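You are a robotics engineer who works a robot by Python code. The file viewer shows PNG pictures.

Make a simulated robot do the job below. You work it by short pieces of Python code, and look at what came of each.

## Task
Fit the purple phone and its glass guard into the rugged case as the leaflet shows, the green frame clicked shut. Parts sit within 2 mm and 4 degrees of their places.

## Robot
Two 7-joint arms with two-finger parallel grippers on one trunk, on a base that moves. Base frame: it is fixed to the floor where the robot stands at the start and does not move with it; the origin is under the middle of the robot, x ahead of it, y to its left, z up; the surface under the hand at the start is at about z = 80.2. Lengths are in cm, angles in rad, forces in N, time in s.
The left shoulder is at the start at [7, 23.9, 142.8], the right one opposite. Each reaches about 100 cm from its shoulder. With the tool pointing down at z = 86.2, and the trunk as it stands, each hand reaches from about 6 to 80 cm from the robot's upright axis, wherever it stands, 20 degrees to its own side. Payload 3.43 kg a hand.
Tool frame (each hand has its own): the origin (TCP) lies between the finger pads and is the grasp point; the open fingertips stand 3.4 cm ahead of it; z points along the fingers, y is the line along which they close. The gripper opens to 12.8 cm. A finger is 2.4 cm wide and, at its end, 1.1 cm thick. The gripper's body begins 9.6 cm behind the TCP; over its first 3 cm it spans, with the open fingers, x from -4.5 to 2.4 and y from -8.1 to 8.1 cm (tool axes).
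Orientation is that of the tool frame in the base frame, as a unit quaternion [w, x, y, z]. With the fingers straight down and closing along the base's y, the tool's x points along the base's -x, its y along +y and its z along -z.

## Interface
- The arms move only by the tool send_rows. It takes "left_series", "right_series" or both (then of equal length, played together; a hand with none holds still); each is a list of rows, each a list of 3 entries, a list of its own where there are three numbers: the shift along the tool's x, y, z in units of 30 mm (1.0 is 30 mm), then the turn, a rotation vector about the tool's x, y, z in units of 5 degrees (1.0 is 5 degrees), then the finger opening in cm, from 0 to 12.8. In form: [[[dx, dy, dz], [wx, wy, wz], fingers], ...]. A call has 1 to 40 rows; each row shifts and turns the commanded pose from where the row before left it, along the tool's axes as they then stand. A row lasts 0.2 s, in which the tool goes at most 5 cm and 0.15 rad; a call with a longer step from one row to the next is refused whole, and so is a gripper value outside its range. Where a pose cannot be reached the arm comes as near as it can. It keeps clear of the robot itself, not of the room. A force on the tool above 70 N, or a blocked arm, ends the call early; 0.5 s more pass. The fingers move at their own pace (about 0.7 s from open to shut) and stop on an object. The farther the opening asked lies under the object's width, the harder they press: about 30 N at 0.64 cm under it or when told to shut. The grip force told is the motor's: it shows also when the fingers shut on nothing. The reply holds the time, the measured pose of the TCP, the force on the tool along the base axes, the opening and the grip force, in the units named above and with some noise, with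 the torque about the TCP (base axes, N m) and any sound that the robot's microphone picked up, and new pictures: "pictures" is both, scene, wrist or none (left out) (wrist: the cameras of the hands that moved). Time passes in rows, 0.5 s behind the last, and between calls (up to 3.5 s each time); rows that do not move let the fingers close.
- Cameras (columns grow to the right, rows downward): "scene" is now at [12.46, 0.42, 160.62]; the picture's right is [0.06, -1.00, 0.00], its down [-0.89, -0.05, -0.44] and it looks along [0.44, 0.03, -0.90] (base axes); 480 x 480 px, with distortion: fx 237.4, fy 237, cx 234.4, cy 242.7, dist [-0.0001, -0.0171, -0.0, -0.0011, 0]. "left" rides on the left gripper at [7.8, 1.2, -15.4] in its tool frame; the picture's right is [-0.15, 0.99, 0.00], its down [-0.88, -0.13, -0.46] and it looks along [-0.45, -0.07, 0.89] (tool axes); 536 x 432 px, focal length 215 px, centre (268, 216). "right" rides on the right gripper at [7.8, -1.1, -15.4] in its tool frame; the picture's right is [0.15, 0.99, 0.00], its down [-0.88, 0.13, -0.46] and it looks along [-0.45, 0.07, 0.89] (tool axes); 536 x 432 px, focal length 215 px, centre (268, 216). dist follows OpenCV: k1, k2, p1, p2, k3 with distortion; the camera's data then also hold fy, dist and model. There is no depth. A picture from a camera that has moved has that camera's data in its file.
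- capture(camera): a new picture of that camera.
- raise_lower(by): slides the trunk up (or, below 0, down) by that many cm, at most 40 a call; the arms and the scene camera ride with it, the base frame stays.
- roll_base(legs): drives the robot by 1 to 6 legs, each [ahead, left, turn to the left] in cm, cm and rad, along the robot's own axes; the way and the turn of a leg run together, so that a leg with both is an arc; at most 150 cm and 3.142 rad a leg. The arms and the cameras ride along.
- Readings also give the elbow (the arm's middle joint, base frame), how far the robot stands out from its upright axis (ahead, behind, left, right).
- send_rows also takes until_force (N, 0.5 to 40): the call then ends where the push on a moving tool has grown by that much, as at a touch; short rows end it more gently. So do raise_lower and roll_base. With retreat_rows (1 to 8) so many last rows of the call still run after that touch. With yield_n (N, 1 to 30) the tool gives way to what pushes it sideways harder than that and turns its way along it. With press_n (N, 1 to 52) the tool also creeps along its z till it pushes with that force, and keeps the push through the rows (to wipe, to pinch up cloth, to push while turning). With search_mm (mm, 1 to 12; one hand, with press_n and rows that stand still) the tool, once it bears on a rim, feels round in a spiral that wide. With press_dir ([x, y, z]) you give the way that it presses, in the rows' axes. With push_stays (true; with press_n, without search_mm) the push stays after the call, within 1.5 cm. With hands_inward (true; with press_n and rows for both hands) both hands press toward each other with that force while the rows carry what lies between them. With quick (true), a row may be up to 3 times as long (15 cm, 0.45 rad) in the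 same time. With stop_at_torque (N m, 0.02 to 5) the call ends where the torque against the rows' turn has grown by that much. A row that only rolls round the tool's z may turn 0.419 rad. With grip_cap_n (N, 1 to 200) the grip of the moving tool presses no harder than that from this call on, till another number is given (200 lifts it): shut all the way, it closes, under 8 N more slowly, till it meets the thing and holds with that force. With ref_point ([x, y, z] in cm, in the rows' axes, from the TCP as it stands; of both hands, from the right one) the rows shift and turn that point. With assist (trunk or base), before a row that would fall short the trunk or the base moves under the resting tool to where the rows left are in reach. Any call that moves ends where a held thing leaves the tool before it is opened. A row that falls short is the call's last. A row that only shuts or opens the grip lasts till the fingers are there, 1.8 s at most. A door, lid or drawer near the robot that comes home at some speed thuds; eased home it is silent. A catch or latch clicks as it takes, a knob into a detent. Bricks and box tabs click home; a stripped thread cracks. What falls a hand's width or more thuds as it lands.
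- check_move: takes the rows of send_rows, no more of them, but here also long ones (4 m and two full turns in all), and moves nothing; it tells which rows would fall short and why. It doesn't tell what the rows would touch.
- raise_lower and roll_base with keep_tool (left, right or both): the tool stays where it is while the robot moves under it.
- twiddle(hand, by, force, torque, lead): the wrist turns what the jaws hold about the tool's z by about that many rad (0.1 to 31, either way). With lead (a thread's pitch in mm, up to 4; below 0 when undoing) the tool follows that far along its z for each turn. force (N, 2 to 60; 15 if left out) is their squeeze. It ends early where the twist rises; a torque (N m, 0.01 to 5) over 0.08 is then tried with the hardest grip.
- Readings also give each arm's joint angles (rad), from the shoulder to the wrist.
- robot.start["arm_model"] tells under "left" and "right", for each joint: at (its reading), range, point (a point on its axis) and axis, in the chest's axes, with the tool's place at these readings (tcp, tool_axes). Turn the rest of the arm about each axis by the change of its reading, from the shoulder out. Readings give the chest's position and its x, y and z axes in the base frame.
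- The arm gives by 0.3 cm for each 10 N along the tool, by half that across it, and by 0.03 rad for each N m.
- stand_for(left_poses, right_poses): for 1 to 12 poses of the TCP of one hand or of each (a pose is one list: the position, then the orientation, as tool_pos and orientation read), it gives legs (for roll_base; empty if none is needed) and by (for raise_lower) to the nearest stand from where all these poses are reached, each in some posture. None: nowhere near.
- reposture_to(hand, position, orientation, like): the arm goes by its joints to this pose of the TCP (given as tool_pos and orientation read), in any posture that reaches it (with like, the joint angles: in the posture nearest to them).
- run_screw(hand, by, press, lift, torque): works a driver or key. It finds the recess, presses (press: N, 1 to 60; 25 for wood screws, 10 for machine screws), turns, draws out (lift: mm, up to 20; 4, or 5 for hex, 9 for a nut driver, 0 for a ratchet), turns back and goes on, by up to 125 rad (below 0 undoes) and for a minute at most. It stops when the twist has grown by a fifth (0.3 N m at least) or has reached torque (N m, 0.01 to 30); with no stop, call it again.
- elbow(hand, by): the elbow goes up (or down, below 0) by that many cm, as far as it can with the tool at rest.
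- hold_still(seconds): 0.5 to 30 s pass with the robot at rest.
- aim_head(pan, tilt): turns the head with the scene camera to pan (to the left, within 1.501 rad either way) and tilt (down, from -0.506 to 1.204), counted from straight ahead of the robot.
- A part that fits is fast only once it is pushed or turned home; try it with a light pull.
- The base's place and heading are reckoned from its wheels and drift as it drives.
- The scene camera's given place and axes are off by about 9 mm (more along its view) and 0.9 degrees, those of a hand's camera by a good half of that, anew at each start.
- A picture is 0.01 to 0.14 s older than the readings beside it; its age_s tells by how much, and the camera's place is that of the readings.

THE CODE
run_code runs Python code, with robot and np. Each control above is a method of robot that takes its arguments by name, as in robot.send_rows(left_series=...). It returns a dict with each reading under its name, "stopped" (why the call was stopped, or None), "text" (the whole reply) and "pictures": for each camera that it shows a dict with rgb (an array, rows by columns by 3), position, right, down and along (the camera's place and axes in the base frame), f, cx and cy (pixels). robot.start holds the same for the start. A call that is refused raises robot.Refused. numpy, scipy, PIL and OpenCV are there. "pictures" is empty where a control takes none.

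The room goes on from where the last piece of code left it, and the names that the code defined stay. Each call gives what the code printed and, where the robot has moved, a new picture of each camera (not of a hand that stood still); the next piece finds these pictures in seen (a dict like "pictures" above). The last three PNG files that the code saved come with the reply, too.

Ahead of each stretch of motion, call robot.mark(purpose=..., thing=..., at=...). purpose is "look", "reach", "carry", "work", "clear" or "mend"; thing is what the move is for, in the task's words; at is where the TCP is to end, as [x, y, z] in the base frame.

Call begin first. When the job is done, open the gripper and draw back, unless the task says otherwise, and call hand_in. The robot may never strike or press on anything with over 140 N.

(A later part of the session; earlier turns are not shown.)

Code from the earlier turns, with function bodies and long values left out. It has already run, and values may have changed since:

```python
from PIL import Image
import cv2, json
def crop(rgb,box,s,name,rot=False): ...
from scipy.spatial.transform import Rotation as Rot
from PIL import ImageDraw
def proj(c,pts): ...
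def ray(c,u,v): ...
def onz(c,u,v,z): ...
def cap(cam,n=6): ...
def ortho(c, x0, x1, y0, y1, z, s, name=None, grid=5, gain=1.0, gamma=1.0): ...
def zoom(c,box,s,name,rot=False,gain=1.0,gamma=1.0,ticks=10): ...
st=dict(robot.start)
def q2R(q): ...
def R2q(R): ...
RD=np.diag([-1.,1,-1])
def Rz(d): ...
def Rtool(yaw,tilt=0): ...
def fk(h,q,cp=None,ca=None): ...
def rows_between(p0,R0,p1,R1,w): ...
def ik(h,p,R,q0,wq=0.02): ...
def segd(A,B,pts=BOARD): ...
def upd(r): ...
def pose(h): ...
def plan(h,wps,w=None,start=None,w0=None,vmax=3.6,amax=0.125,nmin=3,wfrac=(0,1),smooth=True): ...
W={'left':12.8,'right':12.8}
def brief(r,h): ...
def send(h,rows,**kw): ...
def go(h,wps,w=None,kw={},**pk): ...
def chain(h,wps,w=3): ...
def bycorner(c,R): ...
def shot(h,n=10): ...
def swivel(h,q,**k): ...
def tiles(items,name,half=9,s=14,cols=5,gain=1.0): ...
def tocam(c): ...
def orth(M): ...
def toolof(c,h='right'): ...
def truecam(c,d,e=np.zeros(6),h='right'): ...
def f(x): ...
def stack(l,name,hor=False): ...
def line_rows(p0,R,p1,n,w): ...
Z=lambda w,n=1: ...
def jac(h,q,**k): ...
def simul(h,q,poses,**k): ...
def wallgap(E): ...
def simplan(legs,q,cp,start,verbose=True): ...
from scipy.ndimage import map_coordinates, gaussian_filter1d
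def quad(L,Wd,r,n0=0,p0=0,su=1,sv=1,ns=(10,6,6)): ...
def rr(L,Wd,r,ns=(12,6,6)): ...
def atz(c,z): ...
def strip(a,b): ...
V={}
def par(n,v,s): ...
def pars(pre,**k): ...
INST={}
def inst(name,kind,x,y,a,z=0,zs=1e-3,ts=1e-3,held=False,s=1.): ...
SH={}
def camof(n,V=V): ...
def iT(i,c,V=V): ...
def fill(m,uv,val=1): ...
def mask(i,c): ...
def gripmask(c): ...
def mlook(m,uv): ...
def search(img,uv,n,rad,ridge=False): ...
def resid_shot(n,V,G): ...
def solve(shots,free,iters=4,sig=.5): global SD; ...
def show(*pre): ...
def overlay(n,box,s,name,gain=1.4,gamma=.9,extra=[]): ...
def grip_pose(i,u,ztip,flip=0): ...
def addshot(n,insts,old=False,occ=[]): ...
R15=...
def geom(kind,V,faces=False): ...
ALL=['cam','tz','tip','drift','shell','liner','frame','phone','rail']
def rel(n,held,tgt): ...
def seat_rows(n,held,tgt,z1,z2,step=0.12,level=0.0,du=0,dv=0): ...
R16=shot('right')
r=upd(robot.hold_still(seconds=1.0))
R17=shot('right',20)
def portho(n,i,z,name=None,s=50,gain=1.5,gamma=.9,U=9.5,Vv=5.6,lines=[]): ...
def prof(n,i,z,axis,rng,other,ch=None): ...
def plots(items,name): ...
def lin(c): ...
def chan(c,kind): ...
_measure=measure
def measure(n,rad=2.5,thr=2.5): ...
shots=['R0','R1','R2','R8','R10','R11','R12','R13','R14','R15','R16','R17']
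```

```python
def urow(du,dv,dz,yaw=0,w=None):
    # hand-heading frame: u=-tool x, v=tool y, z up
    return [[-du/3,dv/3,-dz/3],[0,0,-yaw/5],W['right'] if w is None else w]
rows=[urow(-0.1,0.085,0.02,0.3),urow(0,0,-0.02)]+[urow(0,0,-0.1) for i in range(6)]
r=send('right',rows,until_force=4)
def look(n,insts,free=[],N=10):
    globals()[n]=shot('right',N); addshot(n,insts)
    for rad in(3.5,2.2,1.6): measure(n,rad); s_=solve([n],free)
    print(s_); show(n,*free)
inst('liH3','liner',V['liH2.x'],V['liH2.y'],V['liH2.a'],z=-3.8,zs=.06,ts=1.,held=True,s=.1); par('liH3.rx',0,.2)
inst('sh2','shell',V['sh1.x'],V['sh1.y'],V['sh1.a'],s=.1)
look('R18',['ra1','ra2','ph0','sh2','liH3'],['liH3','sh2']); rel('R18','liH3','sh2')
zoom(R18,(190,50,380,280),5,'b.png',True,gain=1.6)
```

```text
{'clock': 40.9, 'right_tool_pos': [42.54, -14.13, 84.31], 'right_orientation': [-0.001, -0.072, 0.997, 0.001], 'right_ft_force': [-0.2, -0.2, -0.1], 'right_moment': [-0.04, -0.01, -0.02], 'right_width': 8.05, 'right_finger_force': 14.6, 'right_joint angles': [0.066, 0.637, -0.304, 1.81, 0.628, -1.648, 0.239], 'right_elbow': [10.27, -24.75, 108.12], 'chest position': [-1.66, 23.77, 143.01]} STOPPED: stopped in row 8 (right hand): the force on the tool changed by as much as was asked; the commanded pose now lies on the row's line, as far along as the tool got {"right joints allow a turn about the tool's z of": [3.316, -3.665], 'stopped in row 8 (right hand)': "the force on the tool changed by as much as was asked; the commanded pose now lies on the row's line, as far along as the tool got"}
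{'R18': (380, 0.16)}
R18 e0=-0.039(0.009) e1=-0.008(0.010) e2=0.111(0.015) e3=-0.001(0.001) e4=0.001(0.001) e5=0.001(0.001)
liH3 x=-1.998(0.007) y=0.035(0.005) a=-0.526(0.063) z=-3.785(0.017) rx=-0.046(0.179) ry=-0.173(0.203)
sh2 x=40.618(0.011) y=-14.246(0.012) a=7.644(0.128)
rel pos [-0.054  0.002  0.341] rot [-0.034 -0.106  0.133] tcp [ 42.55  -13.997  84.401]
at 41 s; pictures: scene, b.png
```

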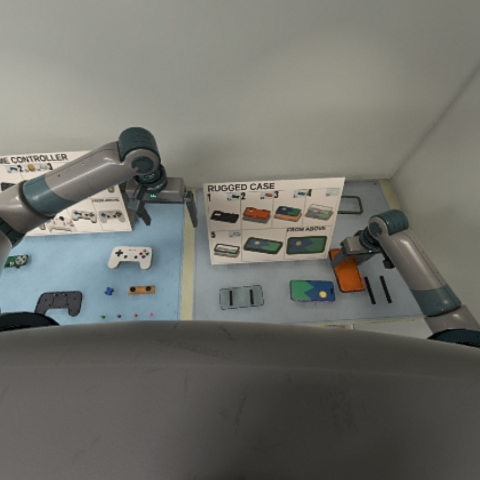

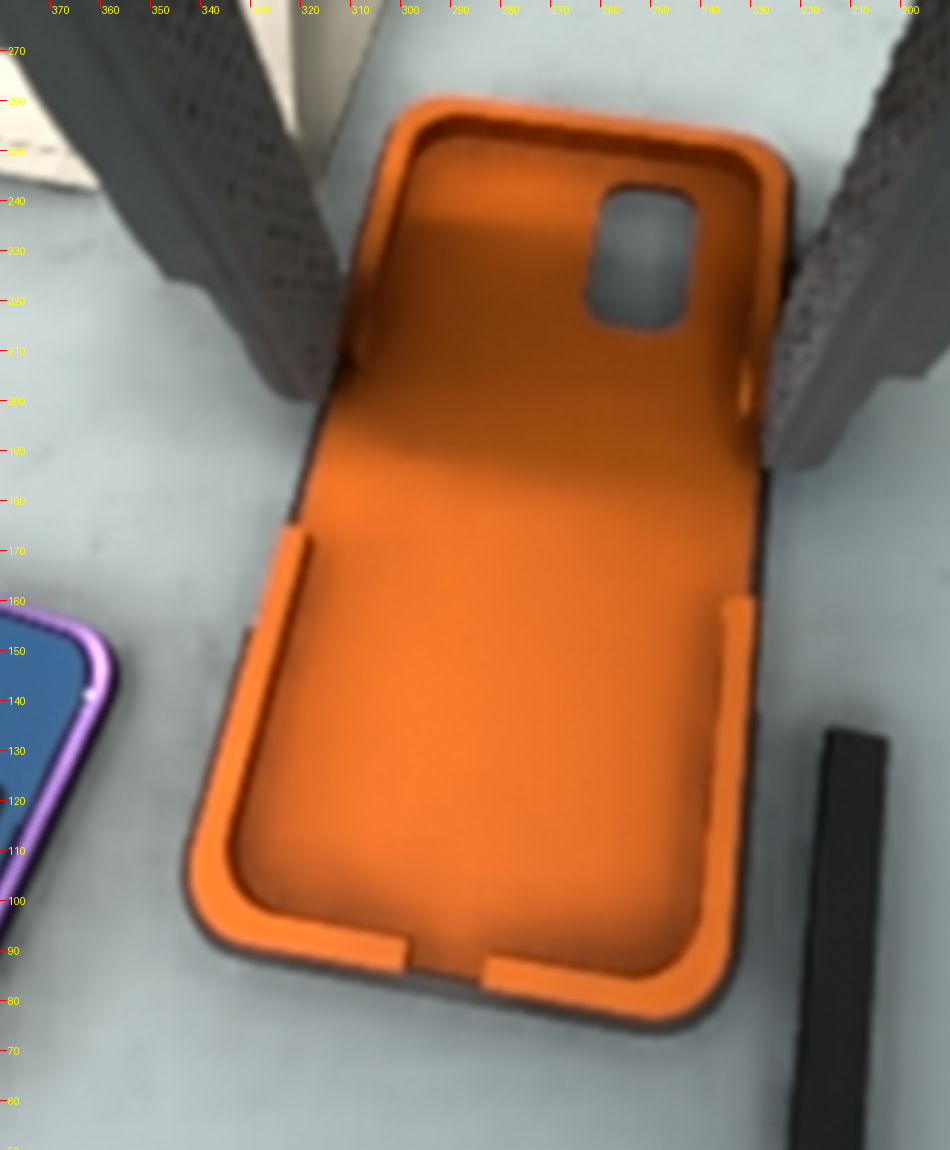

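```python
robot.mark(purpose='clear',thing='orange liner of the rugged case',at=[42.5,-14,86.5])
r=send('right',Z(9.0))
inst('li1','liner',V['sh2.x'],V['sh2.y'],V['sh2.a'],z=.25,zs=.1,s=.1)
look('R19',['ra1','ra2','ph0','sh2','li1'],['li1','sh2']); rel('R19','li1','sh2')
robot.mark(purpose='reach',thing='purple phone',at=[32.3,-1.2,83.9])
c=camof('R19'); tg=grip_pose('ph0',0,2.0)
wp=[(c['tp']+[0,0,2.0],c['tR']),(tg[0]+[1,-1.3,0.8],Rz(10)@tg[1]),tg]
simplan([('l',wp)],st['right_joint angles'],np.array(st['chest position']),pose('right'))
go('right',wp,start=(c['tp'],c['tR']),vmax=2)
look('R20',['ra1','ra2','sh2','li1','ph0'])
overlay('R20',(0,0,536,330),2.4,'a.png'); portho('R20','ph0',.8,'b.png')
```

```text
{'clock': 41.5, 'right_tool_pos': [42.51, -14.16, 84.31], 'right_orientation': [-0.001, -0.072, 0.997, 0.001], 'right_ft_force': [-0.1, 0.4, -0.6], 'right_moment': [0.01, 0.01, 0.01], 'right_width': 9.03, 'right_finger_force': 0.1, 'right_joint angles': [0.066, 0.637, -0.304, 1.808, 0.63, -1.648, 0.237], 'right_elbow': [10.27, -24.75, 108.12], 'chest position': [-1.68, 23.77, 143.01]} STOPPED: None {'left_mean force': [0.09, 0.03, -0.08], 'right_mean force': [0.03, -0.33, 0.07], "right joints allow a turn about the tool's z of": [3.316, -3.665]}
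{'R19': (409, 0.16)}
R19 e0=-0.049(0.009) e1=-0.018(0.010) e2=0.097(0.014) e3=-0.000(0.001) e4=0.002(0.001) e5=0.000(0.001)
li1 x=40.554(0.010) y=-14.259(0.009) a=7.780(0.071) z=0.332(0.020)
sh2 x=40.615(0.011) y=-14.248(0.011) a=7.582(0.106)
rel pos [-0.062 -0.002  0.332] rot [0.    0.    0.198] tcp [ 42.513 -14.032  84.389]
  l          n=17 wallgap 15.1 elbow z 100 board 17.5 j6 -1.95 [-0.2   0.05 -0.01  2.13  0.05 -1.93  1.61] err 0.0
{'clock': 45.9, 'right_tool_pos': [32.19, -1.21, 85.69], 'right_orientation': [0.002, 0.707, 0.707, 0.003], 'right_ft_force': [0.1, -0.3, -0.4], 'right_moment': [-0.01, 0.05, -0.01], 'right_width': 9.03, 'right_finger_force': 0.0, 'right_joint angles': [-0.206, 0.045, -0.005, 2.142, 0.049, -1.929, 1.6], 'right_elbow': [-0.6, -1.81, 100.42], 'chest position': [-1.71, 23.86, 142.93]} STOPPED: None {"right joints allow a turn about the tool's z of": [0.698, -6.283]}
rows 17 err [-0.08  0.02  0.01] [ 0.08 -0.41  0.14]
{'R20': (191, 0.21)}
R20 e0=-0.057(0.009) e1=0.142(0.012) e2=0.031(0.019) e3=-0.000(0.001) e4=0.000(0.001) e5=0.000(0.001)
at 46 s; pictures: scene, right, a.png, b.png
```

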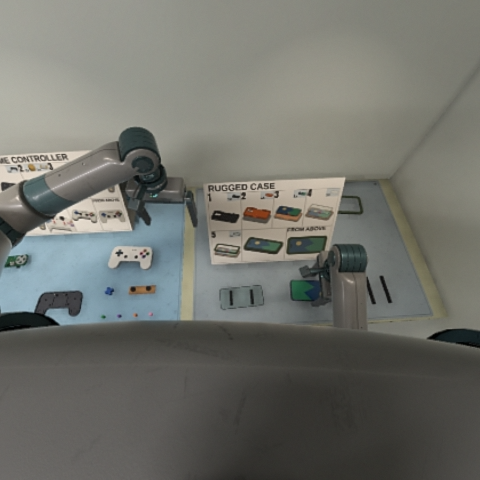

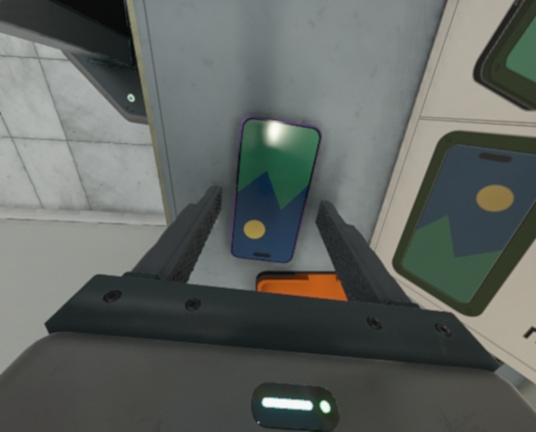

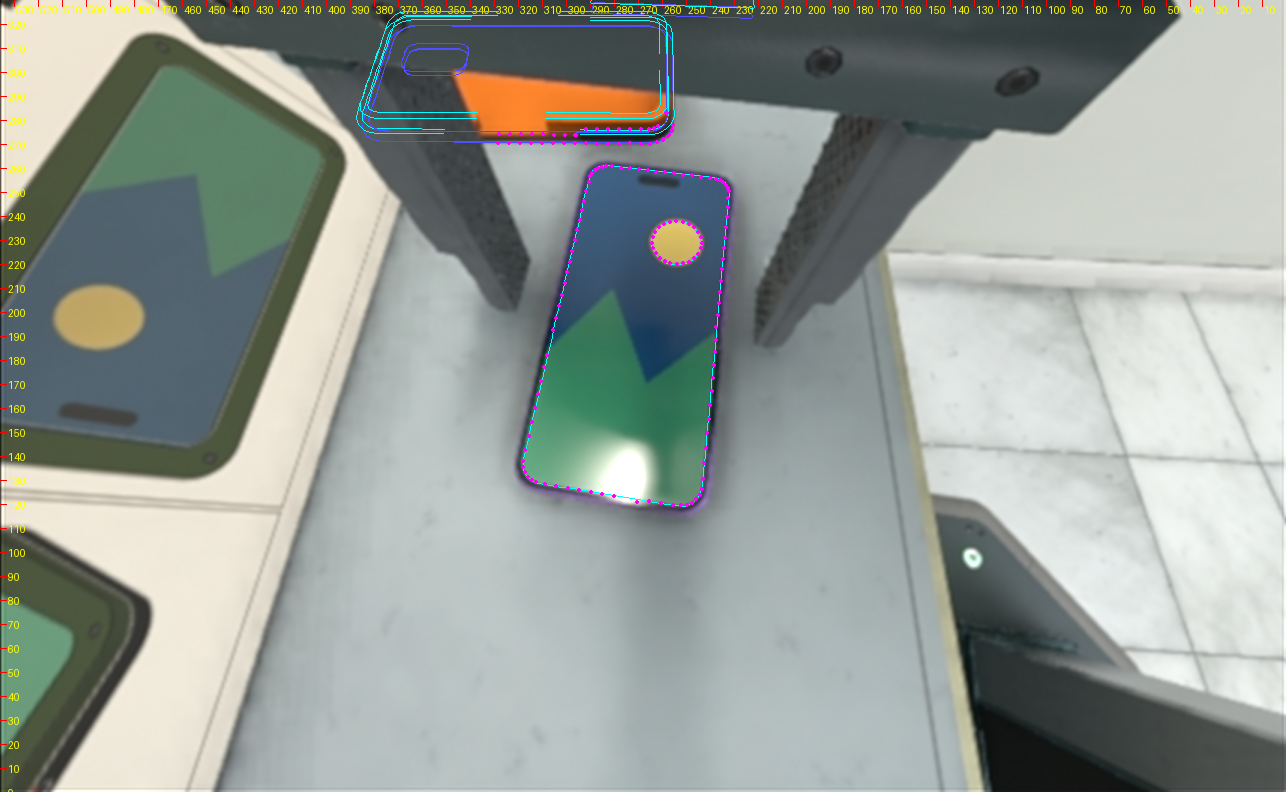

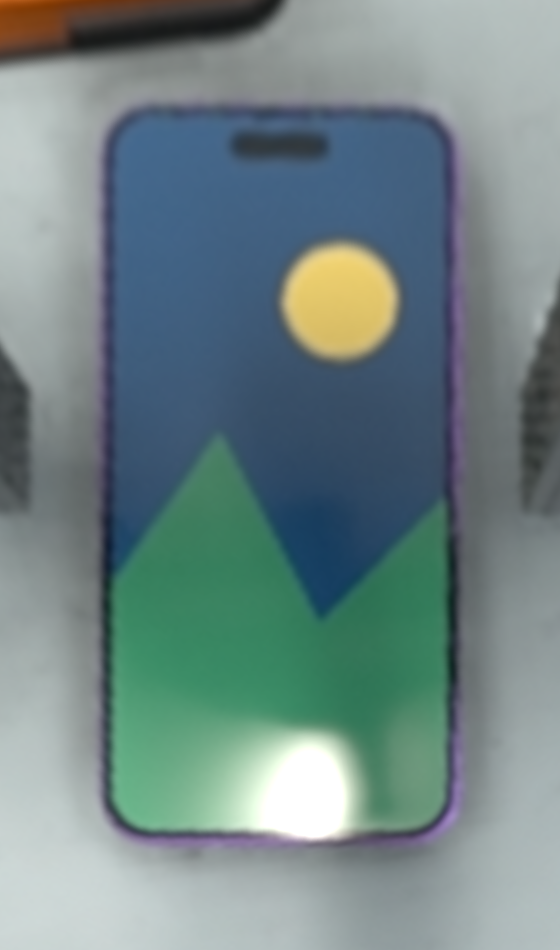

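```python
c=camof('R20'); p,R=grip_pose('ph0',0,0.28)
Rph=Rz(V['ph0.a'])@Rot.from_euler('y',V['ph0.ry'],degrees=True).as_matrix()@RD
p=p+R[:,2]*3.4-Rph[:,2]*3.4
go('right',[(p,Rph)],w=8.2,start=(c['tp'],c['tR']),vmax=0.8,kw=dict(until_force=4))
look('R21',['sh2','li1','ph0'])
def inhand(n,i):
    c=camof(n); R,t=iT(i,c); A=c['tR']@RD
    return A.T@(t-c['tp']),Rot.from_matrix(A.T@R).as_euler('xyz',degrees=True)
t,e=inhand('R21','ph0'); print(t,e)
if abs(t[0])<.3 and abs(t[1])<.25 and -3.85<t[2]<-3.55:
    r=send('right',Z(0.0),grip_cap_n=20)
    inst('phH','phone',t[0],0,-.5,z=t[2],zs=.08,ts=.5,held=True,s=.2)
    look('R22',['sh2','li1','phH'],['phH'])
    zoom(R22,(190,80,380,300),5,'b.png',True,gain=1.3)
```

```text
{'clock': 47.5, 'right_tool_pos': [32.3, -1.26, 84.05], 'right_orientation': [0.009, 0.711, 0.703, -0.007], 'right_ft_force': [-0.7, -0.1, 0.3], 'right_moment': [0.01, -0.02, 0.0], 'right_width': 8.33, 'right_finger_force': 0.0, 'right_joint angles': [-0.213, 0.042, -0.019, 2.096, 0.012, -1.878, 1.609], 'right_elbow': [-1.13, -2.12, 100.28], 'chest position': [-1.71, 23.86, 142.93]} STOPPED: None {"right joints allow a turn about the tool's z of": [0.698, -6.283]}
rows 5 err [ 0.03 -0.12  0.09] [ 0.13 -0.17 -0.5 ]
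{'R21': (181, 0.19)}
R21 e0=0.046(0.007) e1=0.166(0.010) e2=0.064(0.017) e3=-0.001(0.001) e4=0.000(0.001) e5=0.001(0.001)
[-0.101 -0.041 -3.661] [-0.783  0.12   0.379]
{'clock': 48.5, 'right_tool_pos': [32.27, -1.27, 84.0], 'right_orientation': [0.009, 0.71, 0.704, -0.009], 'right_ft_force': [0.4, 0.0, 0.0], 'right_moment': [0.02, -0.03, -0.01], 'right_width': 7.17, 'right_finger_force': 17.5, 'right_joint angles': [-0.213, 0.042, -0.019, 2.094, 0.012, -1.88, 1.609], 'right_elbow': [-1.13, -2.12, 100.28], 'chest position': [-1.7, 23.86, 142.92]} STOPPED: None {'left_mean force': [-0.05, 0.09, -0.14], 'right_mean force': [-0.14, 0.06, -0.19], "right joints allow a turn about the tool's z of": [0.698, -6.283]}
{'R22': (153, 0.17)}
R22 e0=0.094(0.038) e1=-0.006(0.064) e2=0.016(0.065) e3=-0.000(0.001) e4=-0.000(0.001) e5=0.000(0.001)
phH x=-0.072(0.009) y=0.010(0.007) a=0.155(0.083) z=-3.589(0.025) rx=-0.143(0.340) ry=0.417(0.213)
at 48 s; pictures: scene, right, b.png
```

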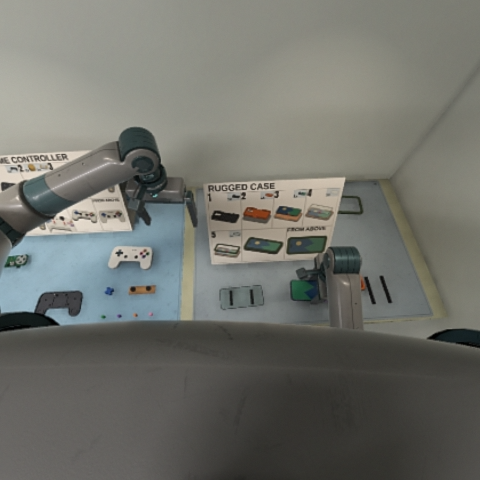

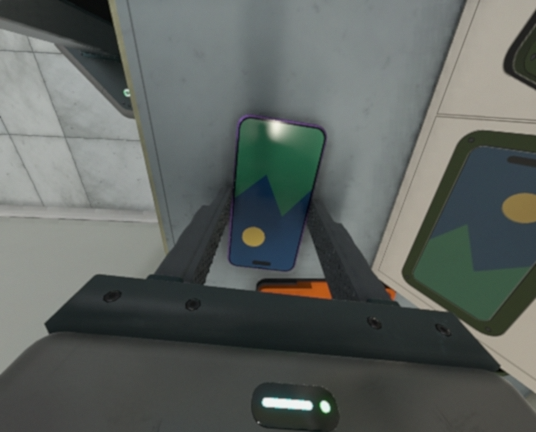

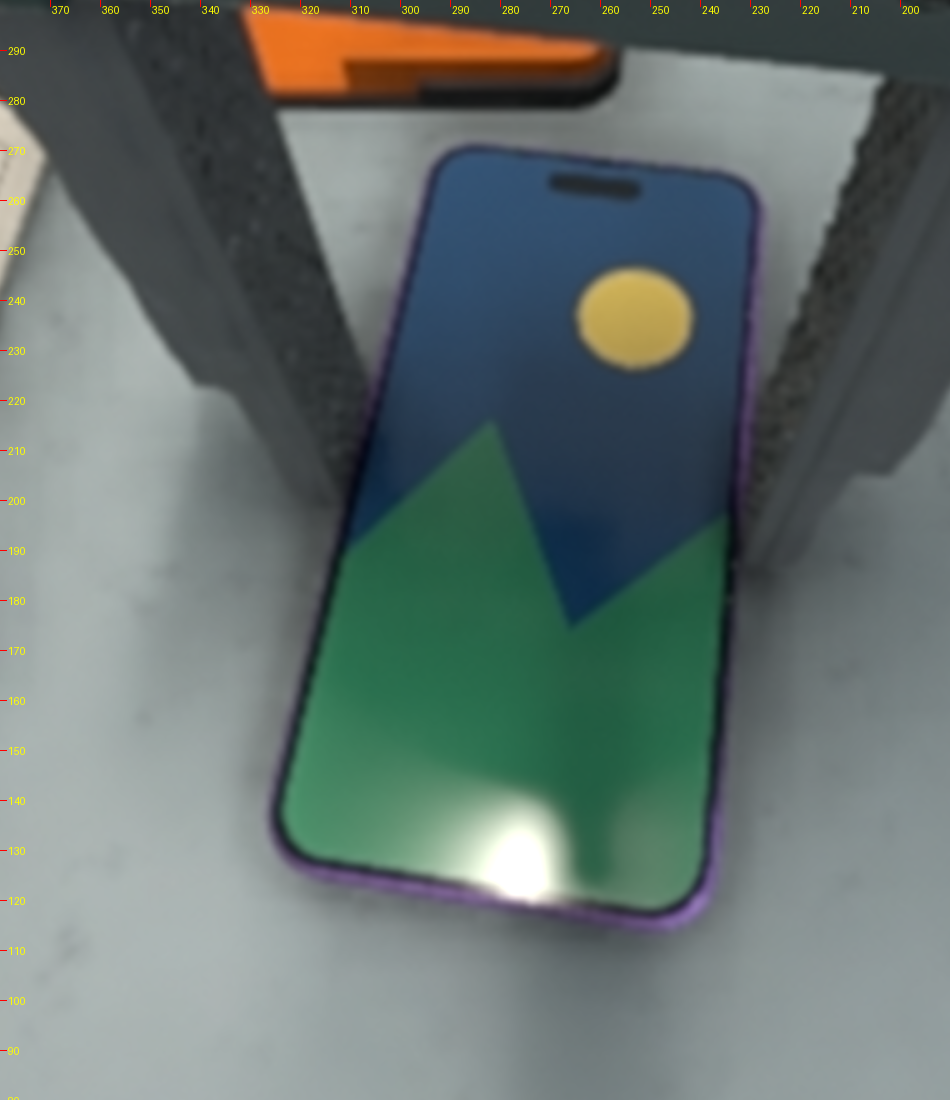

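```python
robot.mark(purpose='carry',thing='purple phone',at=[40.6,-14.25,84.3])
def tool_for(held,tgt,z):
    c=dict(tp=np.zeros(3),tR=RD); Rh,th=iT(held,c); Rt,tt=iT(tgt,c)
    A=Rz(V[tgt+'.a']-V[held+'.a'])
    return tt+[0,0,z]-A@th,A@RD
c=camof('R22'); tg=tool_for('phH','li1',1.4)
wp=[(c['tp']+[0,0,2.8],Rz(2)@c['tR']),(tg[0]+[-0.5,0.8,1.3],Rz(-5)@tg[1]),tg]
simplan([('l',wp)],st['right_joint angles'],np.array(st['chest position']),pose('right'))
go('right',wp,start=(c['tp'],c['tR']),vmax=1.6)
inst('phH2','phone',V['phH.x'],V['phH.y'],V['phH.a'],z=V['phH.z'],zs=.05,ts=.4,held=True,s=.1)
look('R23',['ra1','ra2','sh2','li1','phH2'],['phH2'],16); rel('R23','phH2','li1')
overlay('R23',(130,20,400,300),4,'a.png'); zoom(R23,(190,70,380,300),5,'b.png',True,gain=1.5)
```

```text
l          n=17 wallgap 14.6 elbow z 100 board 19.2 j6 -1.97 [ 0.03  0.66 -0.29  1.87  0.64 -1.66  0.27] err 0.0
{'clock': 52.9, 'right_tool_pos': [40.69, -14.23, 85.71], 'right_orientation': [0.001, -0.069, 0.998, 0.002], 'right_ft_force': [0.0, -0.3, -1.3], 'right_moment': [-0.01, -0.02, 0.0], 'right_width': 7.17, 'right_finger_force': 17.6, 'right_joint angles': [0.023, 0.674, -0.288, 1.881, 0.653, -1.656, 0.276], 'right_elbow': [8.66, -26.18, 109.11], 'chest position': [-1.76, 23.79, 142.81]} STOPPED: None {"right joints allow a turn about the tool's z of": [3.491, -3.665]}
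rows 18 err [0.06 0.03 0.11] [ 0.24 -0.1   0.28]
{'R23': (297, 0.17)}
R23 e0=-0.114(0.008) e1=0.033(0.011) e2=-0.093(0.027) e3=-0.000(0.001) e4=0.000(0.001) e5=0.001(0.001)
phH2 x=-0.077(0.012) y=0.010(0.007) a=0.153(0.091) z=-3.580(0.024) rx=-0.147(0.306) ry=0.480(0.202)
rel pos [ 0.117 -0.04   1.468] rot [0.11  0.307 0.271] tcp [ 40.744 -14.3    85.656]
at 53 s; pictures: scene, right, a.png, b.png
```

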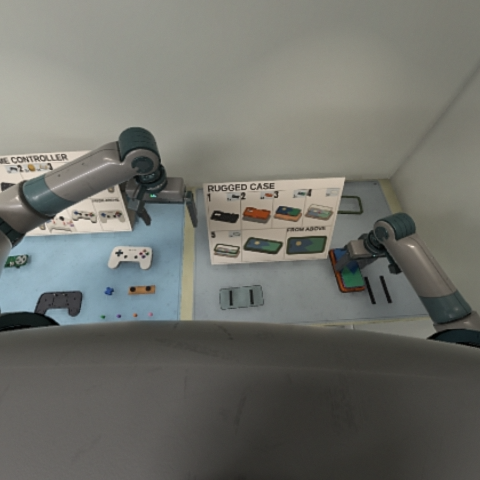

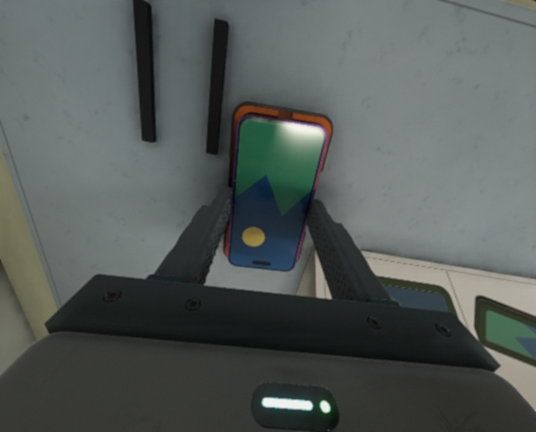

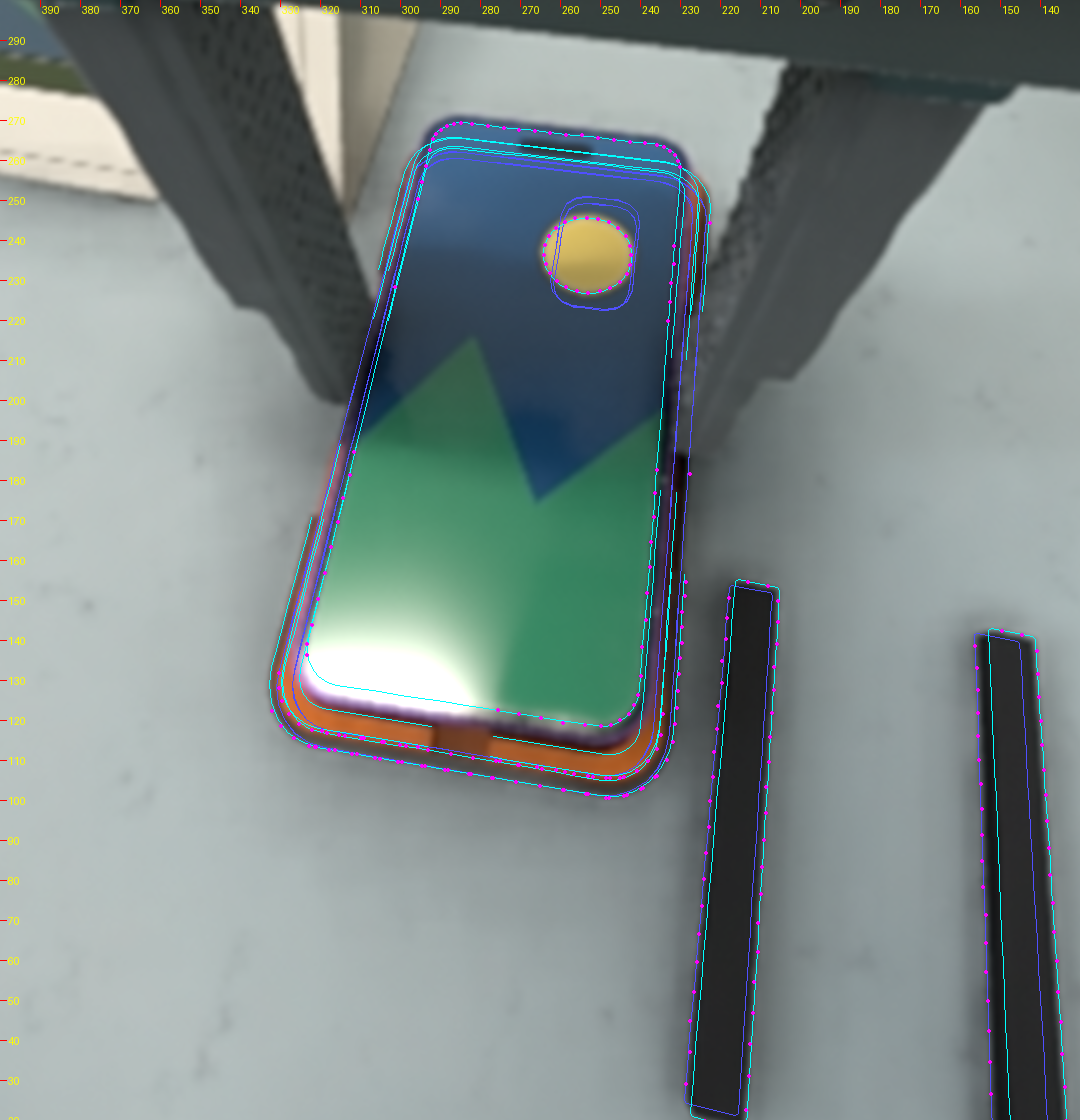

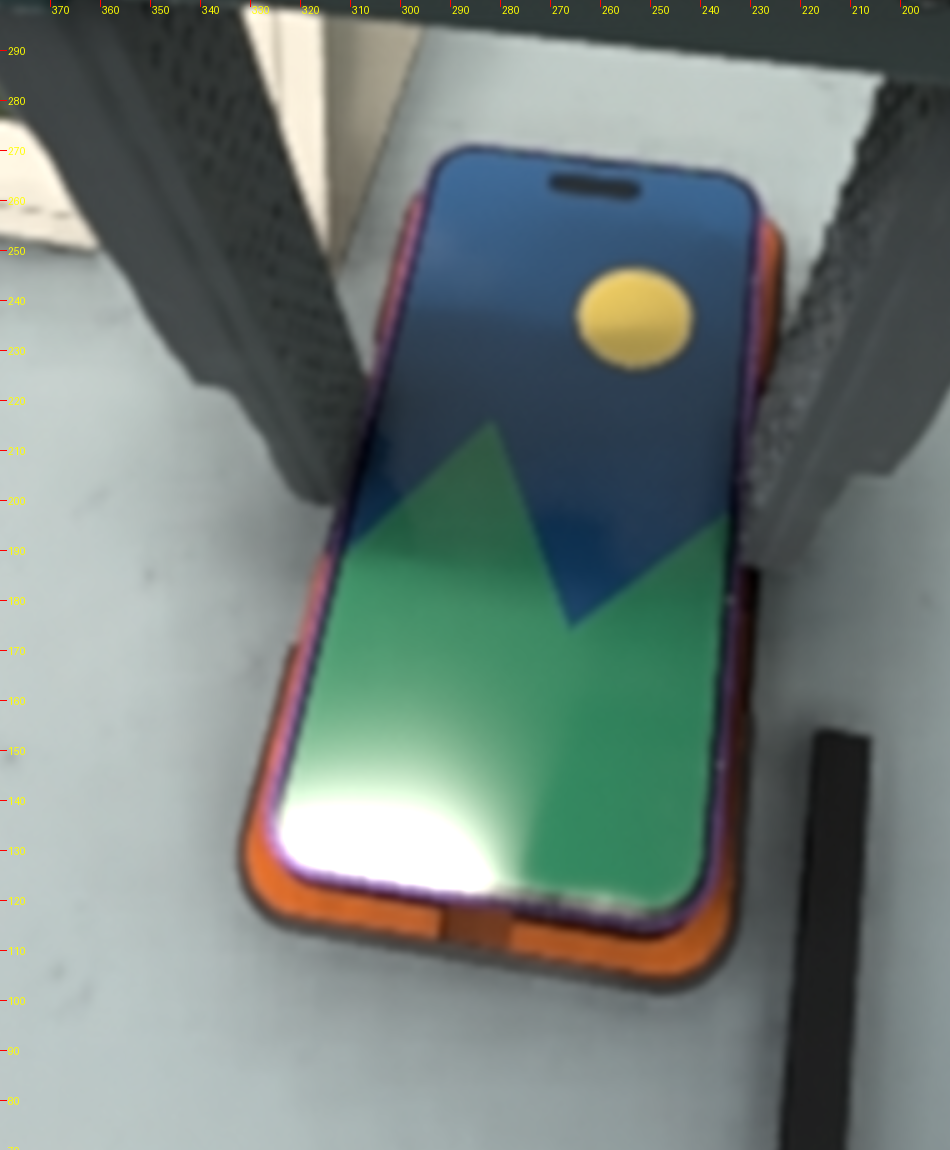

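```python
SH['R23']['insts'][-1]='phH'; measure('R23',1.6)
shots=['R0','R1','R2','R8','R10','R11','R12','R13','R14','R15','R17','R18','R19','R20','R21','R22','R23']
print(solve(shots,ALL+list(INST),3)); show('cam','phone','liner','phH','li1','sh2'); rel('R23','phH','li1')
rows=seat_rows('R23','phH','li1',1.2,-0.1,step=0.13,level=0.0,du=-0.02,dv=0.03)
r=send('right',rows,until_force=3.5)
inst('phH2','phone',V['phH.x'],V['phH.y'],V['phH.a'],z=V['phH.z'],zs=.05,ts=.8,held=True,s=.1); par('phH2.rx',V['phH.rx'],.2)
inst('li2','liner',V['li1.x'],V['li1.y'],V['li1.a'],z=V['li1.z'],s=.06); par('li2.a',V['li1.a'],.3)
inst('sh3','shell',V['sh2.x'],V['sh2.y'],V['sh2.a'],s=.05); par('sh3.a',V['sh2.a'],.3)
look('R24',['ra1','ra2','sh3','li2','phH2'],['phH2','li2','sh3'],16); rel('R24','phH2','li2')
overlay('R24',(130,20,400,300),4,'a.png'); zoom(R24,(190,70,380,300),5,'b.png',True,gain=1.5)
```

```text
{'R0': (654, 0.18), 'R1': (417, 0.23), 'R2': (166, 0.19), 'R8': (351, 0.2), 'R10': (558, 0.22), 'R11': (559, 0.18), 'R12': (495, 0.17), 'R13': (471, 0.19), 'R14': (441, 0.19), 'R15': (379, 0.13), 'R17': (380, 0.14), 'R18': (380, 0.15), 'R19': (409, 0.14), 'R20': (191, 0.22), 'R21': (181, 0.18), 'R22': (153, 0.17), 'R23': (296, 0.16)}
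cam 0=0.235(0.033) 1=-0.245(0.027) 2=0.069(0.049) 3=0.000(0.001) 4=0.009(0.001) 5=0.000(0.002) f=1.002(0.001)
phone L=14.673(0.032) W=7.088(0.014) r=1.025(0.013) H=0.864(0.014) z0=0.050 e=0.030(0.000) b=0.250 su=3.409(0.010) sv=-1.197(0.005) sr=1.092(0.004) bias=0.000(0.200)
liner L=15.528(0.033) W=7.958(0.019) r=1.047(0.013) H=0.952(0.010) f=0.025(0.008) t=0.380 n=1.720(0.100) port=0.650(0.050) hu=5.142(0.011) hv=-1.392(0.005) hl=3.614(0.017) hw=2.227(0.013) hr=0.688(0.018) bias=0.765(0.049)
phH x=-0.092(0.022) y=0.004(0.017) a=0.220(0.112) z=-3.579(0.035) rx=-0.191(0.279) ry=0.483(0.174)
li1 x=40.568(0.026) y=-14.281(0.026) a=7.855(0.112) z=0.344(0.017)
sh2 x=40.628(0.026) y=-14.271(0.026) a=7.635(0.115)
rel pos [ 0.113 -0.041  1.469] rot [0.073 0.306 0.253] tcp [ 40.768 -14.316  85.643]
{'clock': 55.2, 'right_tool_pos': [40.52, -14.12, 85.11], 'right_orientation': [0.0, -0.069, 0.998, 0.002], 'right_ft_force': [0.0, 0.0, 0.3], 'right_moment': [0.1, 0.02, 0.01], 'right_width': 7.17, 'right_finger_force': 17.2, 'right_joint angles': [0.017, 0.668, -0.293, 1.871, 0.648, -1.642, 0.274], 'right_elbow': [8.55, -25.92, 109.07], 'chest position': [-1.76, 23.8, 142.81]} STOPPED: stopped in row 9 (right hand): the force on the tool changed by as much as was asked; the commanded pose now lies on the row's line, as far along as the tool got {"right joints allow a turn about the tool's z of": [3.316, -3.665], 'stopped in row 9 (right hand)': "the force on the tool changed by as much as was asked; the commanded pose now lies on the row's line, as far along as the tool got"}
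{'R24': (314, 0.16)}
R24 e0=0.000(0.017) e1=0.087(0.013) e2=0.065(0.026) e3=-0.000(0.001) e4=0.000(0.001) e5=-0.001(0.001)
phH2 x=-0.094(0.012) y=0.004(0.007) a=0.217(0.088) z=-3.573(0.024) rx=-0.224(0.185) ry=0.533(0.222)
li2 x=40.561(0.016) y=-14.266(0.014) a=7.958(0.113) z=0.344
sh3 x=40.627(0.016) y=-14.272(0.017) a=7.650(0.136)
rel pos [-0.035  0.154  0.793] rot [0.111 0.326 0.2  ] tcp [ 40.589 -14.132  84.961]
at 55 s; pictures: scene, right, a.png, b.png
```

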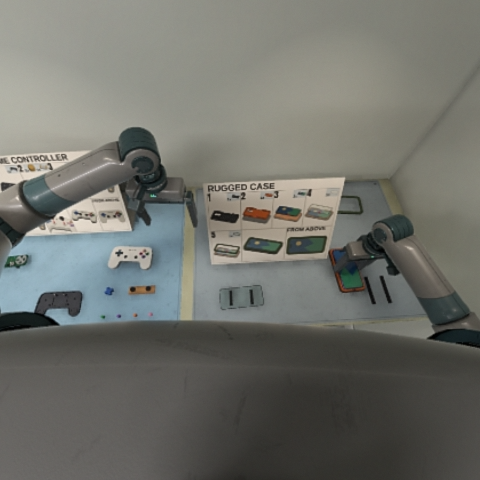

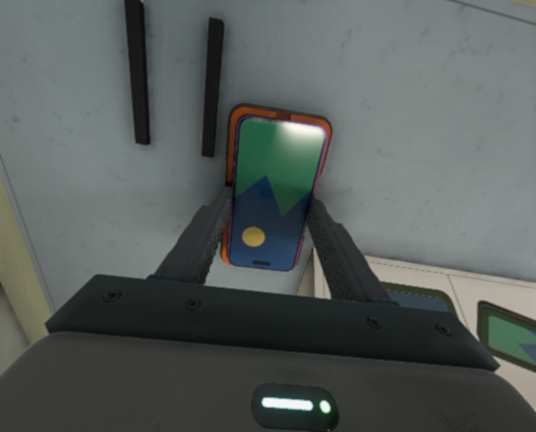

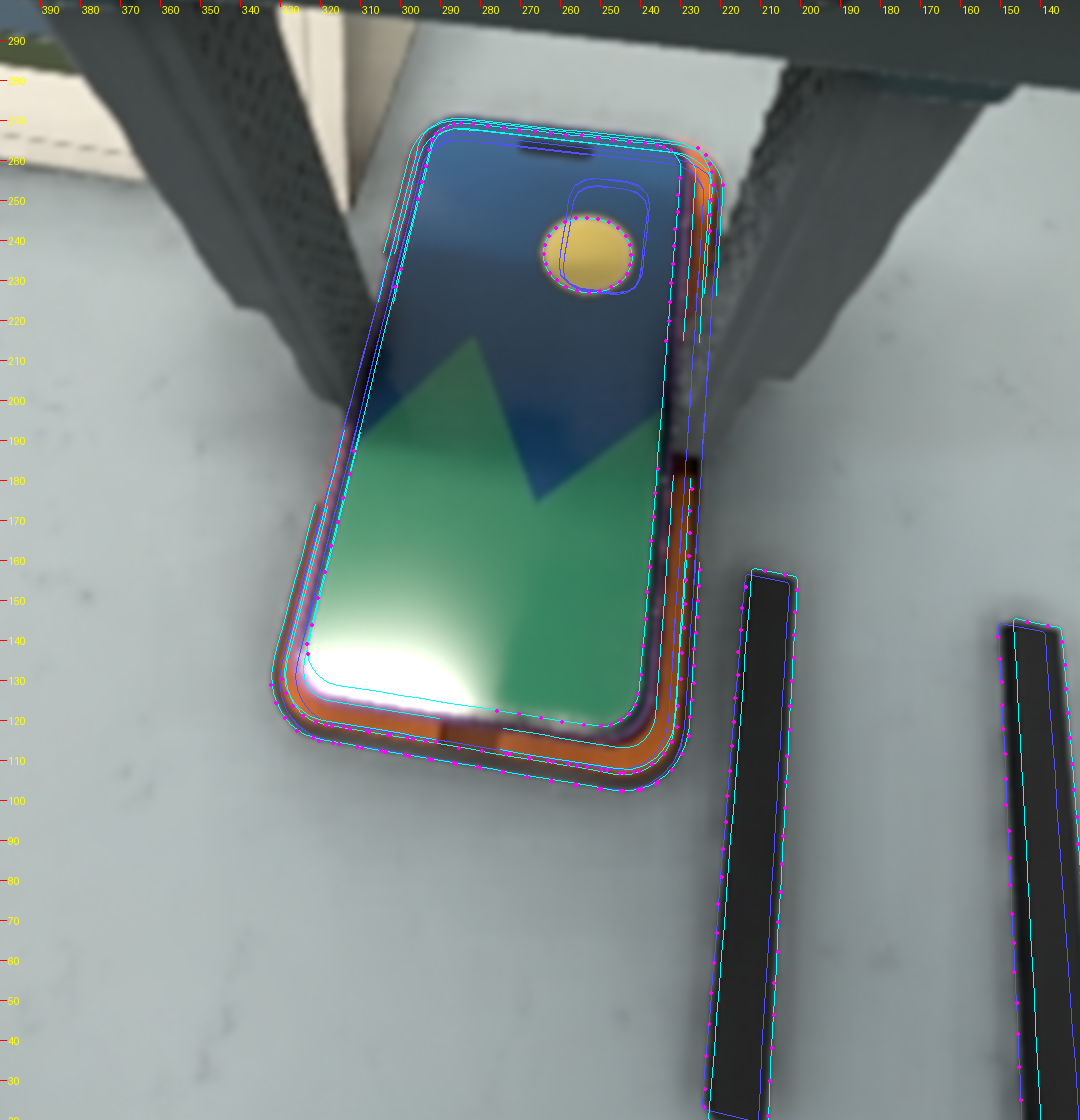

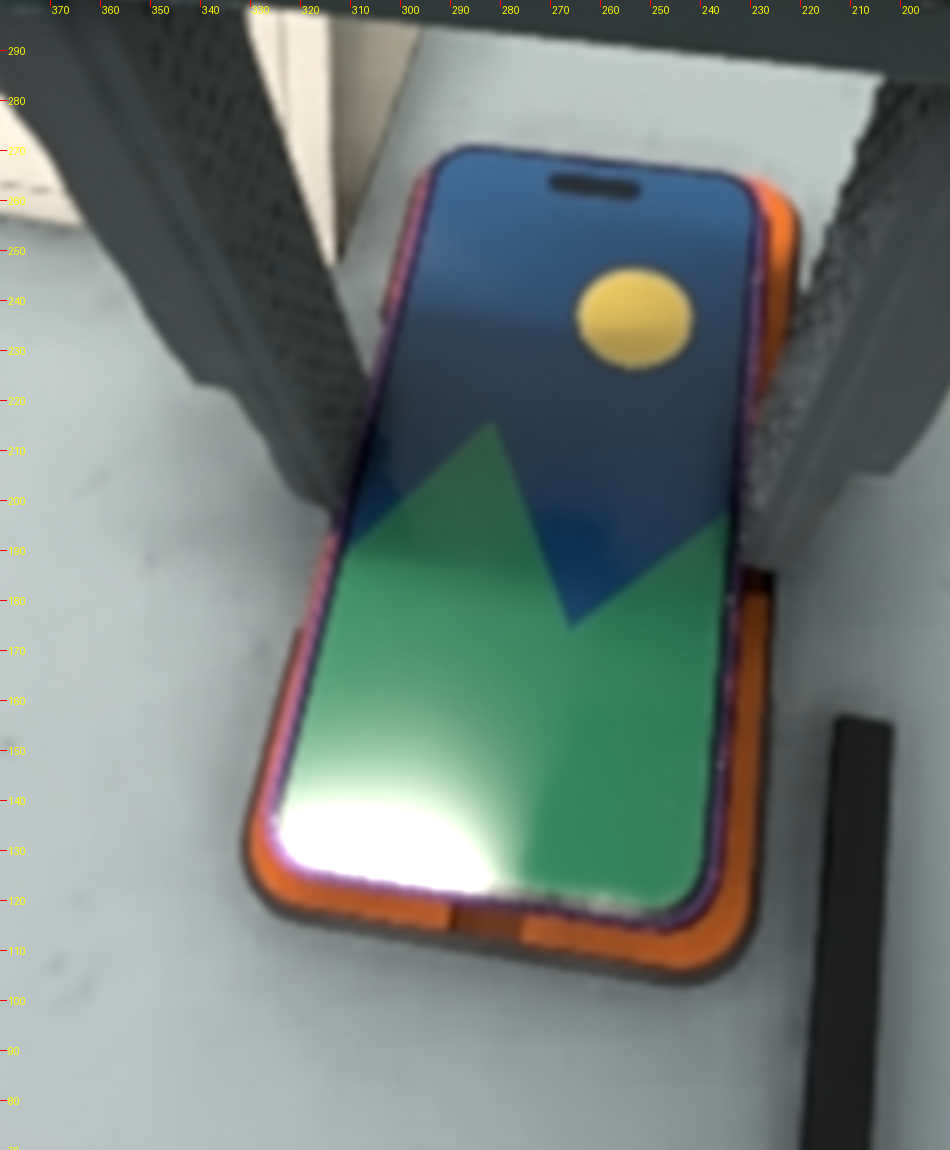

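```python
r=send('right',[urow(0.0,-0.07,0.08,-0.1),urow(0.0,-0.08,0.0,-0.1)])
def relook(n,N=16):
    look(n,['ra1','ra2','sh3','li2','phH2'],['phH2','li2','sh3'],N); rel(n,'phH2','li2')
relook('R25')
```

```text
{'clock': 55.8, 'right_tool_pos': [40.56, -14.17, 85.18], 'right_orientation': [0.001, -0.065, 0.998, -0.002], 'right_ft_force': [-0.7, -0.5, -2.7], 'right_moment': [0.0, 0.0, 0.02], 'right_width': 7.17, 'right_finger_force': 17.5, 'right_joint angles': [0.019, 0.667, -0.295, 1.876, 0.639, -1.651, 0.286], 'right_elbow': [8.81, -25.76, 108.93], 'chest position': [-1.76, 23.79, 142.81]} STOPPED: None {"right joints allow a turn about the tool's z of": [3.491, -3.665]}
{'R25': (304, 0.16)}
R25 e0=-0.026(0.017) e1=-0.075(0.014) e2=-0.054(0.029) e3=0.000(0.001) e4=0.000(0.001) e5=0.000(0.001)
phH2 x=-0.097(0.012) y=0.005(0.007) a=0.226(0.099) z=-3.571(0.024) rx=-0.211(0.184) ry=0.535(0.221)
li2 x=40.563(0.016) y=-14.268(0.015) a=7.852(0.117) z=0.344
sh3 x=40.633(0.016) y=-14.261(0.018) a=7.724(0.149)
rel pos [-0.044  0.093  0.983] rot [-0.384  0.347 -0.25 ] tcp [ 40.591 -14.165  85.149]
at 56 s; pictures: scene
```

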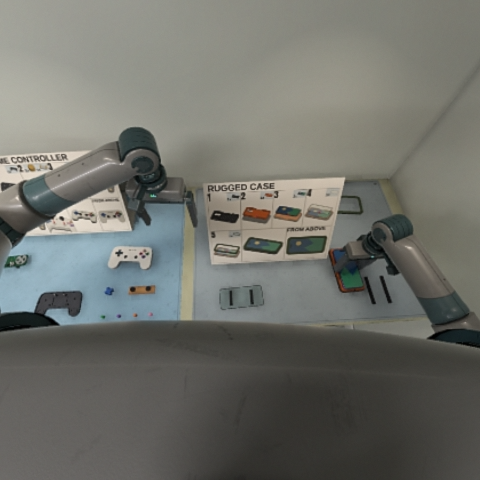

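```python
rows=[urow(0.01,-0.05,-0.04,0.05)]+[urow(0,0,-0.12) for i in range(10)]
r=send('right',rows,until_force=5)
relook('R26'); zoom(R26,(190,70,380,300),5,'b.png',True,gain=1.5)
```

```text
{'clock': 58.3, 'right_tool_pos': [40.63, -14.35, 84.04], 'right_orientation': [0.002, -0.066, 0.998, -0.002], 'right_ft_force': [-0.9, 0.1, 1.2], 'right_moment': [0.03, -0.13, 0.03], 'right_width': 7.17, 'right_finger_force': 17.4, 'right_joint angles': [0.016, 0.66, -0.3, 1.85, 0.628, -1.621, 0.274], 'right_elbow': [8.14, -25.45, 108.55], 'chest position': [-1.69, 23.6, 142.82]} STOPPED: None {"right joints allow a turn about the tool's z of": [3.316, -3.665]}
{'R26': (339, 0.17)}
R26 e0=0.014(0.016) e1=0.021(0.012) e2=-0.004(0.014) e3=0.001(0.001) e4=-0.000(0.001) e5=0.001(0.001)
phH2 x=-0.187(0.013) y=0.015(0.008) a=0.374(0.104) z=-3.513(0.026) rx=-0.203(0.199) ry=-0.675(0.344)
li2 x=40.558(0.015) y=-14.302(0.013) a=7.628(0.095) z=0.344
sh3 x=40.639(0.015) y=-14.266(0.017) a=7.685(0.142)
rel pos [-0.11   0.064 -0.005] rot [-0.325 -0.993  0.157] tcp [ 40.608 -14.239  84.104]
at 58 s; pictures: scene, right, b.png
```

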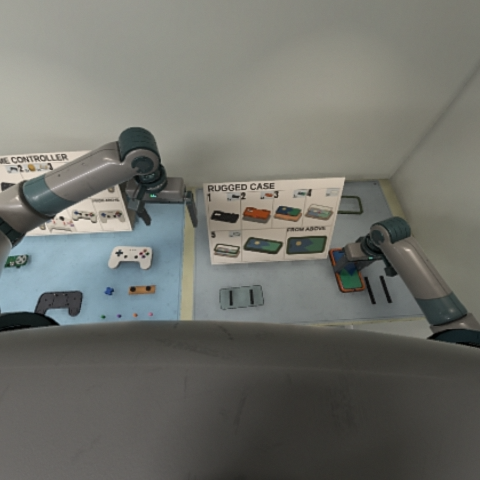

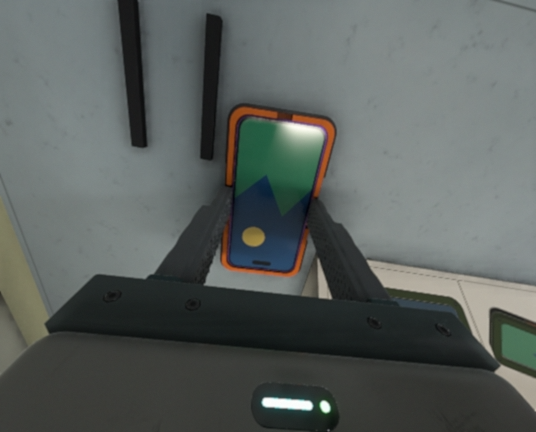

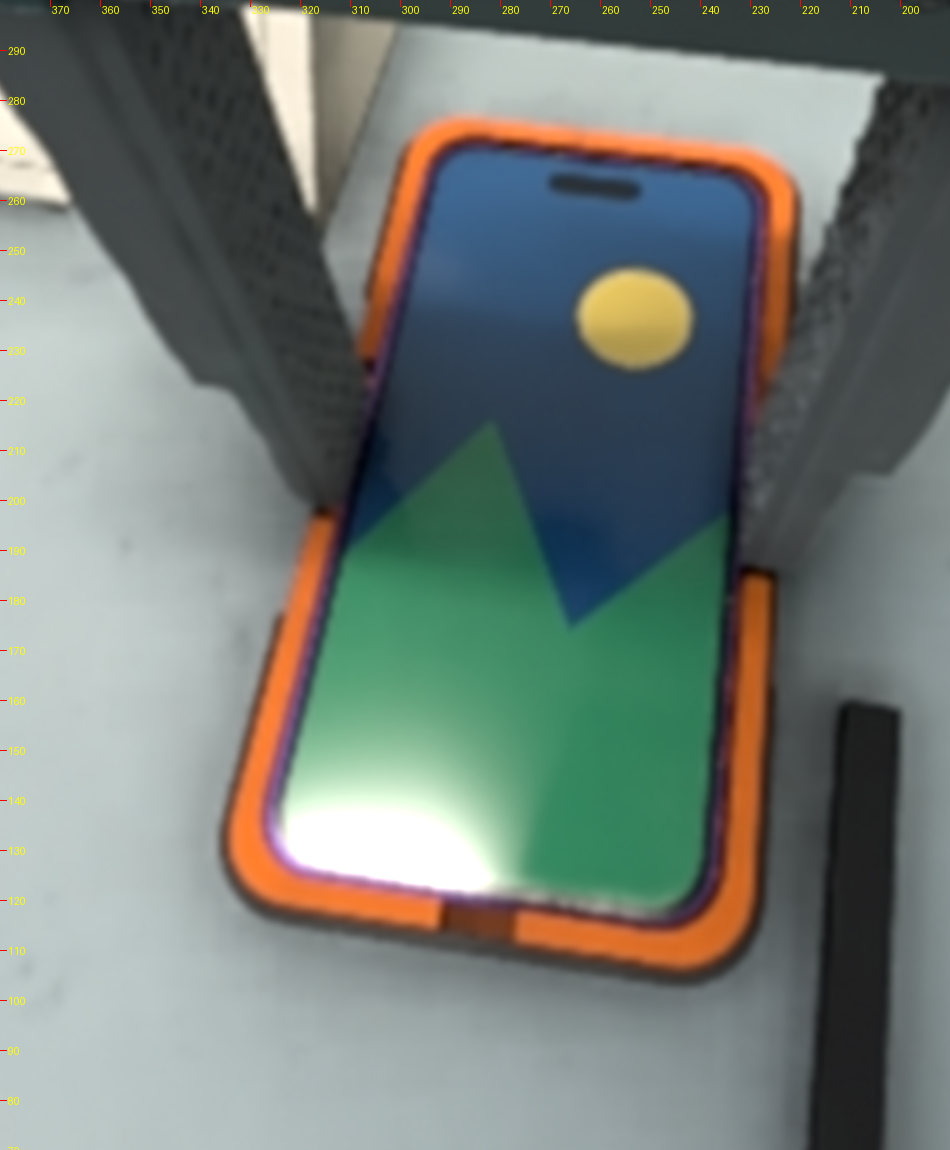

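```python
robot.mark(purpose='clear',thing='purple phone',at=[40.6,-14.3,86.5])
r=send('right',Z(8.6))
inst('ph1','phone',V['li2.x']-.03,V['li2.y']+.03,V['li2.a'],z=.3,zs=.06,ts=.3,s=.06)
look('R27',['ra1','ra2','sh3','li2','ph1'],['ph1','li2','sh3'],16); rel('R27','ph1','li2'); rel('R27','li2','sh3')
inst('gu0','guard',28.9,22.9,-81.5,z=.68,zs=.04)
SH['R1']['insts'].append('gu0'); SH['R8']['insts'].append('gu0')
for rad in(5,3,1.6):
    measure('R1',rad,1); measure('R8',rad,1); print(solve(['R1','R8'],['gu0']))
show('gu0')
stack([overlay('R1',(436,230,536,310),7,None),overlay('R8',(436,170,536,250),7,None)],'a.png',True)
portho('R27','li2',.9,'b.png',lines=[(14.68,7.09,1.02,(0,255,255))])
```

```text
{'clock': 59.0, 'right_tool_pos': [40.47, -14.37, 83.97], 'right_orientation': [0.002, -0.066, 0.998, -0.002], 'right_ft_force': [-0.6, 0.0, 0.4], 'right_moment': [0.02, -0.01, -0.03], 'right_width': 8.57, 'right_finger_force': 0.1, 'right_joint angles': [0.014, 0.66, -0.302, 1.847, 0.627, -1.618, 0.272], 'right_elbow': [8.14, -25.45, 108.55], 'chest position': [-1.64, 23.57, 142.81]} STOPPED: None {'left_mean force': [0.07, -0.15, 0.12], 'right_mean force': [-0.46, 0.12, 0.56], "right joints allow a turn about the tool's z of": [3.316, -3.665]}
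{'R27': (363, 0.14)}
R27 e0=0.052(0.015) e1=-0.007(0.012) e2=0.128(0.013) e3=0.001(0.001) e4=-0.000(0.001) e5=0.001(0.001)
ph1 x=40.529(0.020) y=-14.250(0.012) a=7.680(0.111) z=0.297(0.026) rx=0.044(0.263) ry=-0.126(0.197)
li2 x=40.556(0.015) y=-14.300(0.012) a=7.667(0.090) z=0.344
sh3 x=40.639(0.015) y=-14.264(0.017) a=7.691(0.140)
rel pos [-0.019  0.054 -0.047] rot [ 0.044 -0.126  0.014] tcp [ 40.621 -14.281  83.895]
rel pos [-0.088 -0.025  0.344] rot [ 0.     0.    -0.024] tcp [ 40.621 -14.281  83.895]
{'R1': (576, 0.3), 'R8': (332, 0.18)}
{'R1': (560, 0.3), 'R8': (366, 0.2)}
{'R1': (536, 0.27), 'R8': (365, 0.2)}
gu0 x=29.014(0.031) y=22.930(0.044) a=-81.050(0.352) z=0.662(0.026)
at 59 s; pictures: scene, right, a.png, b.png
```

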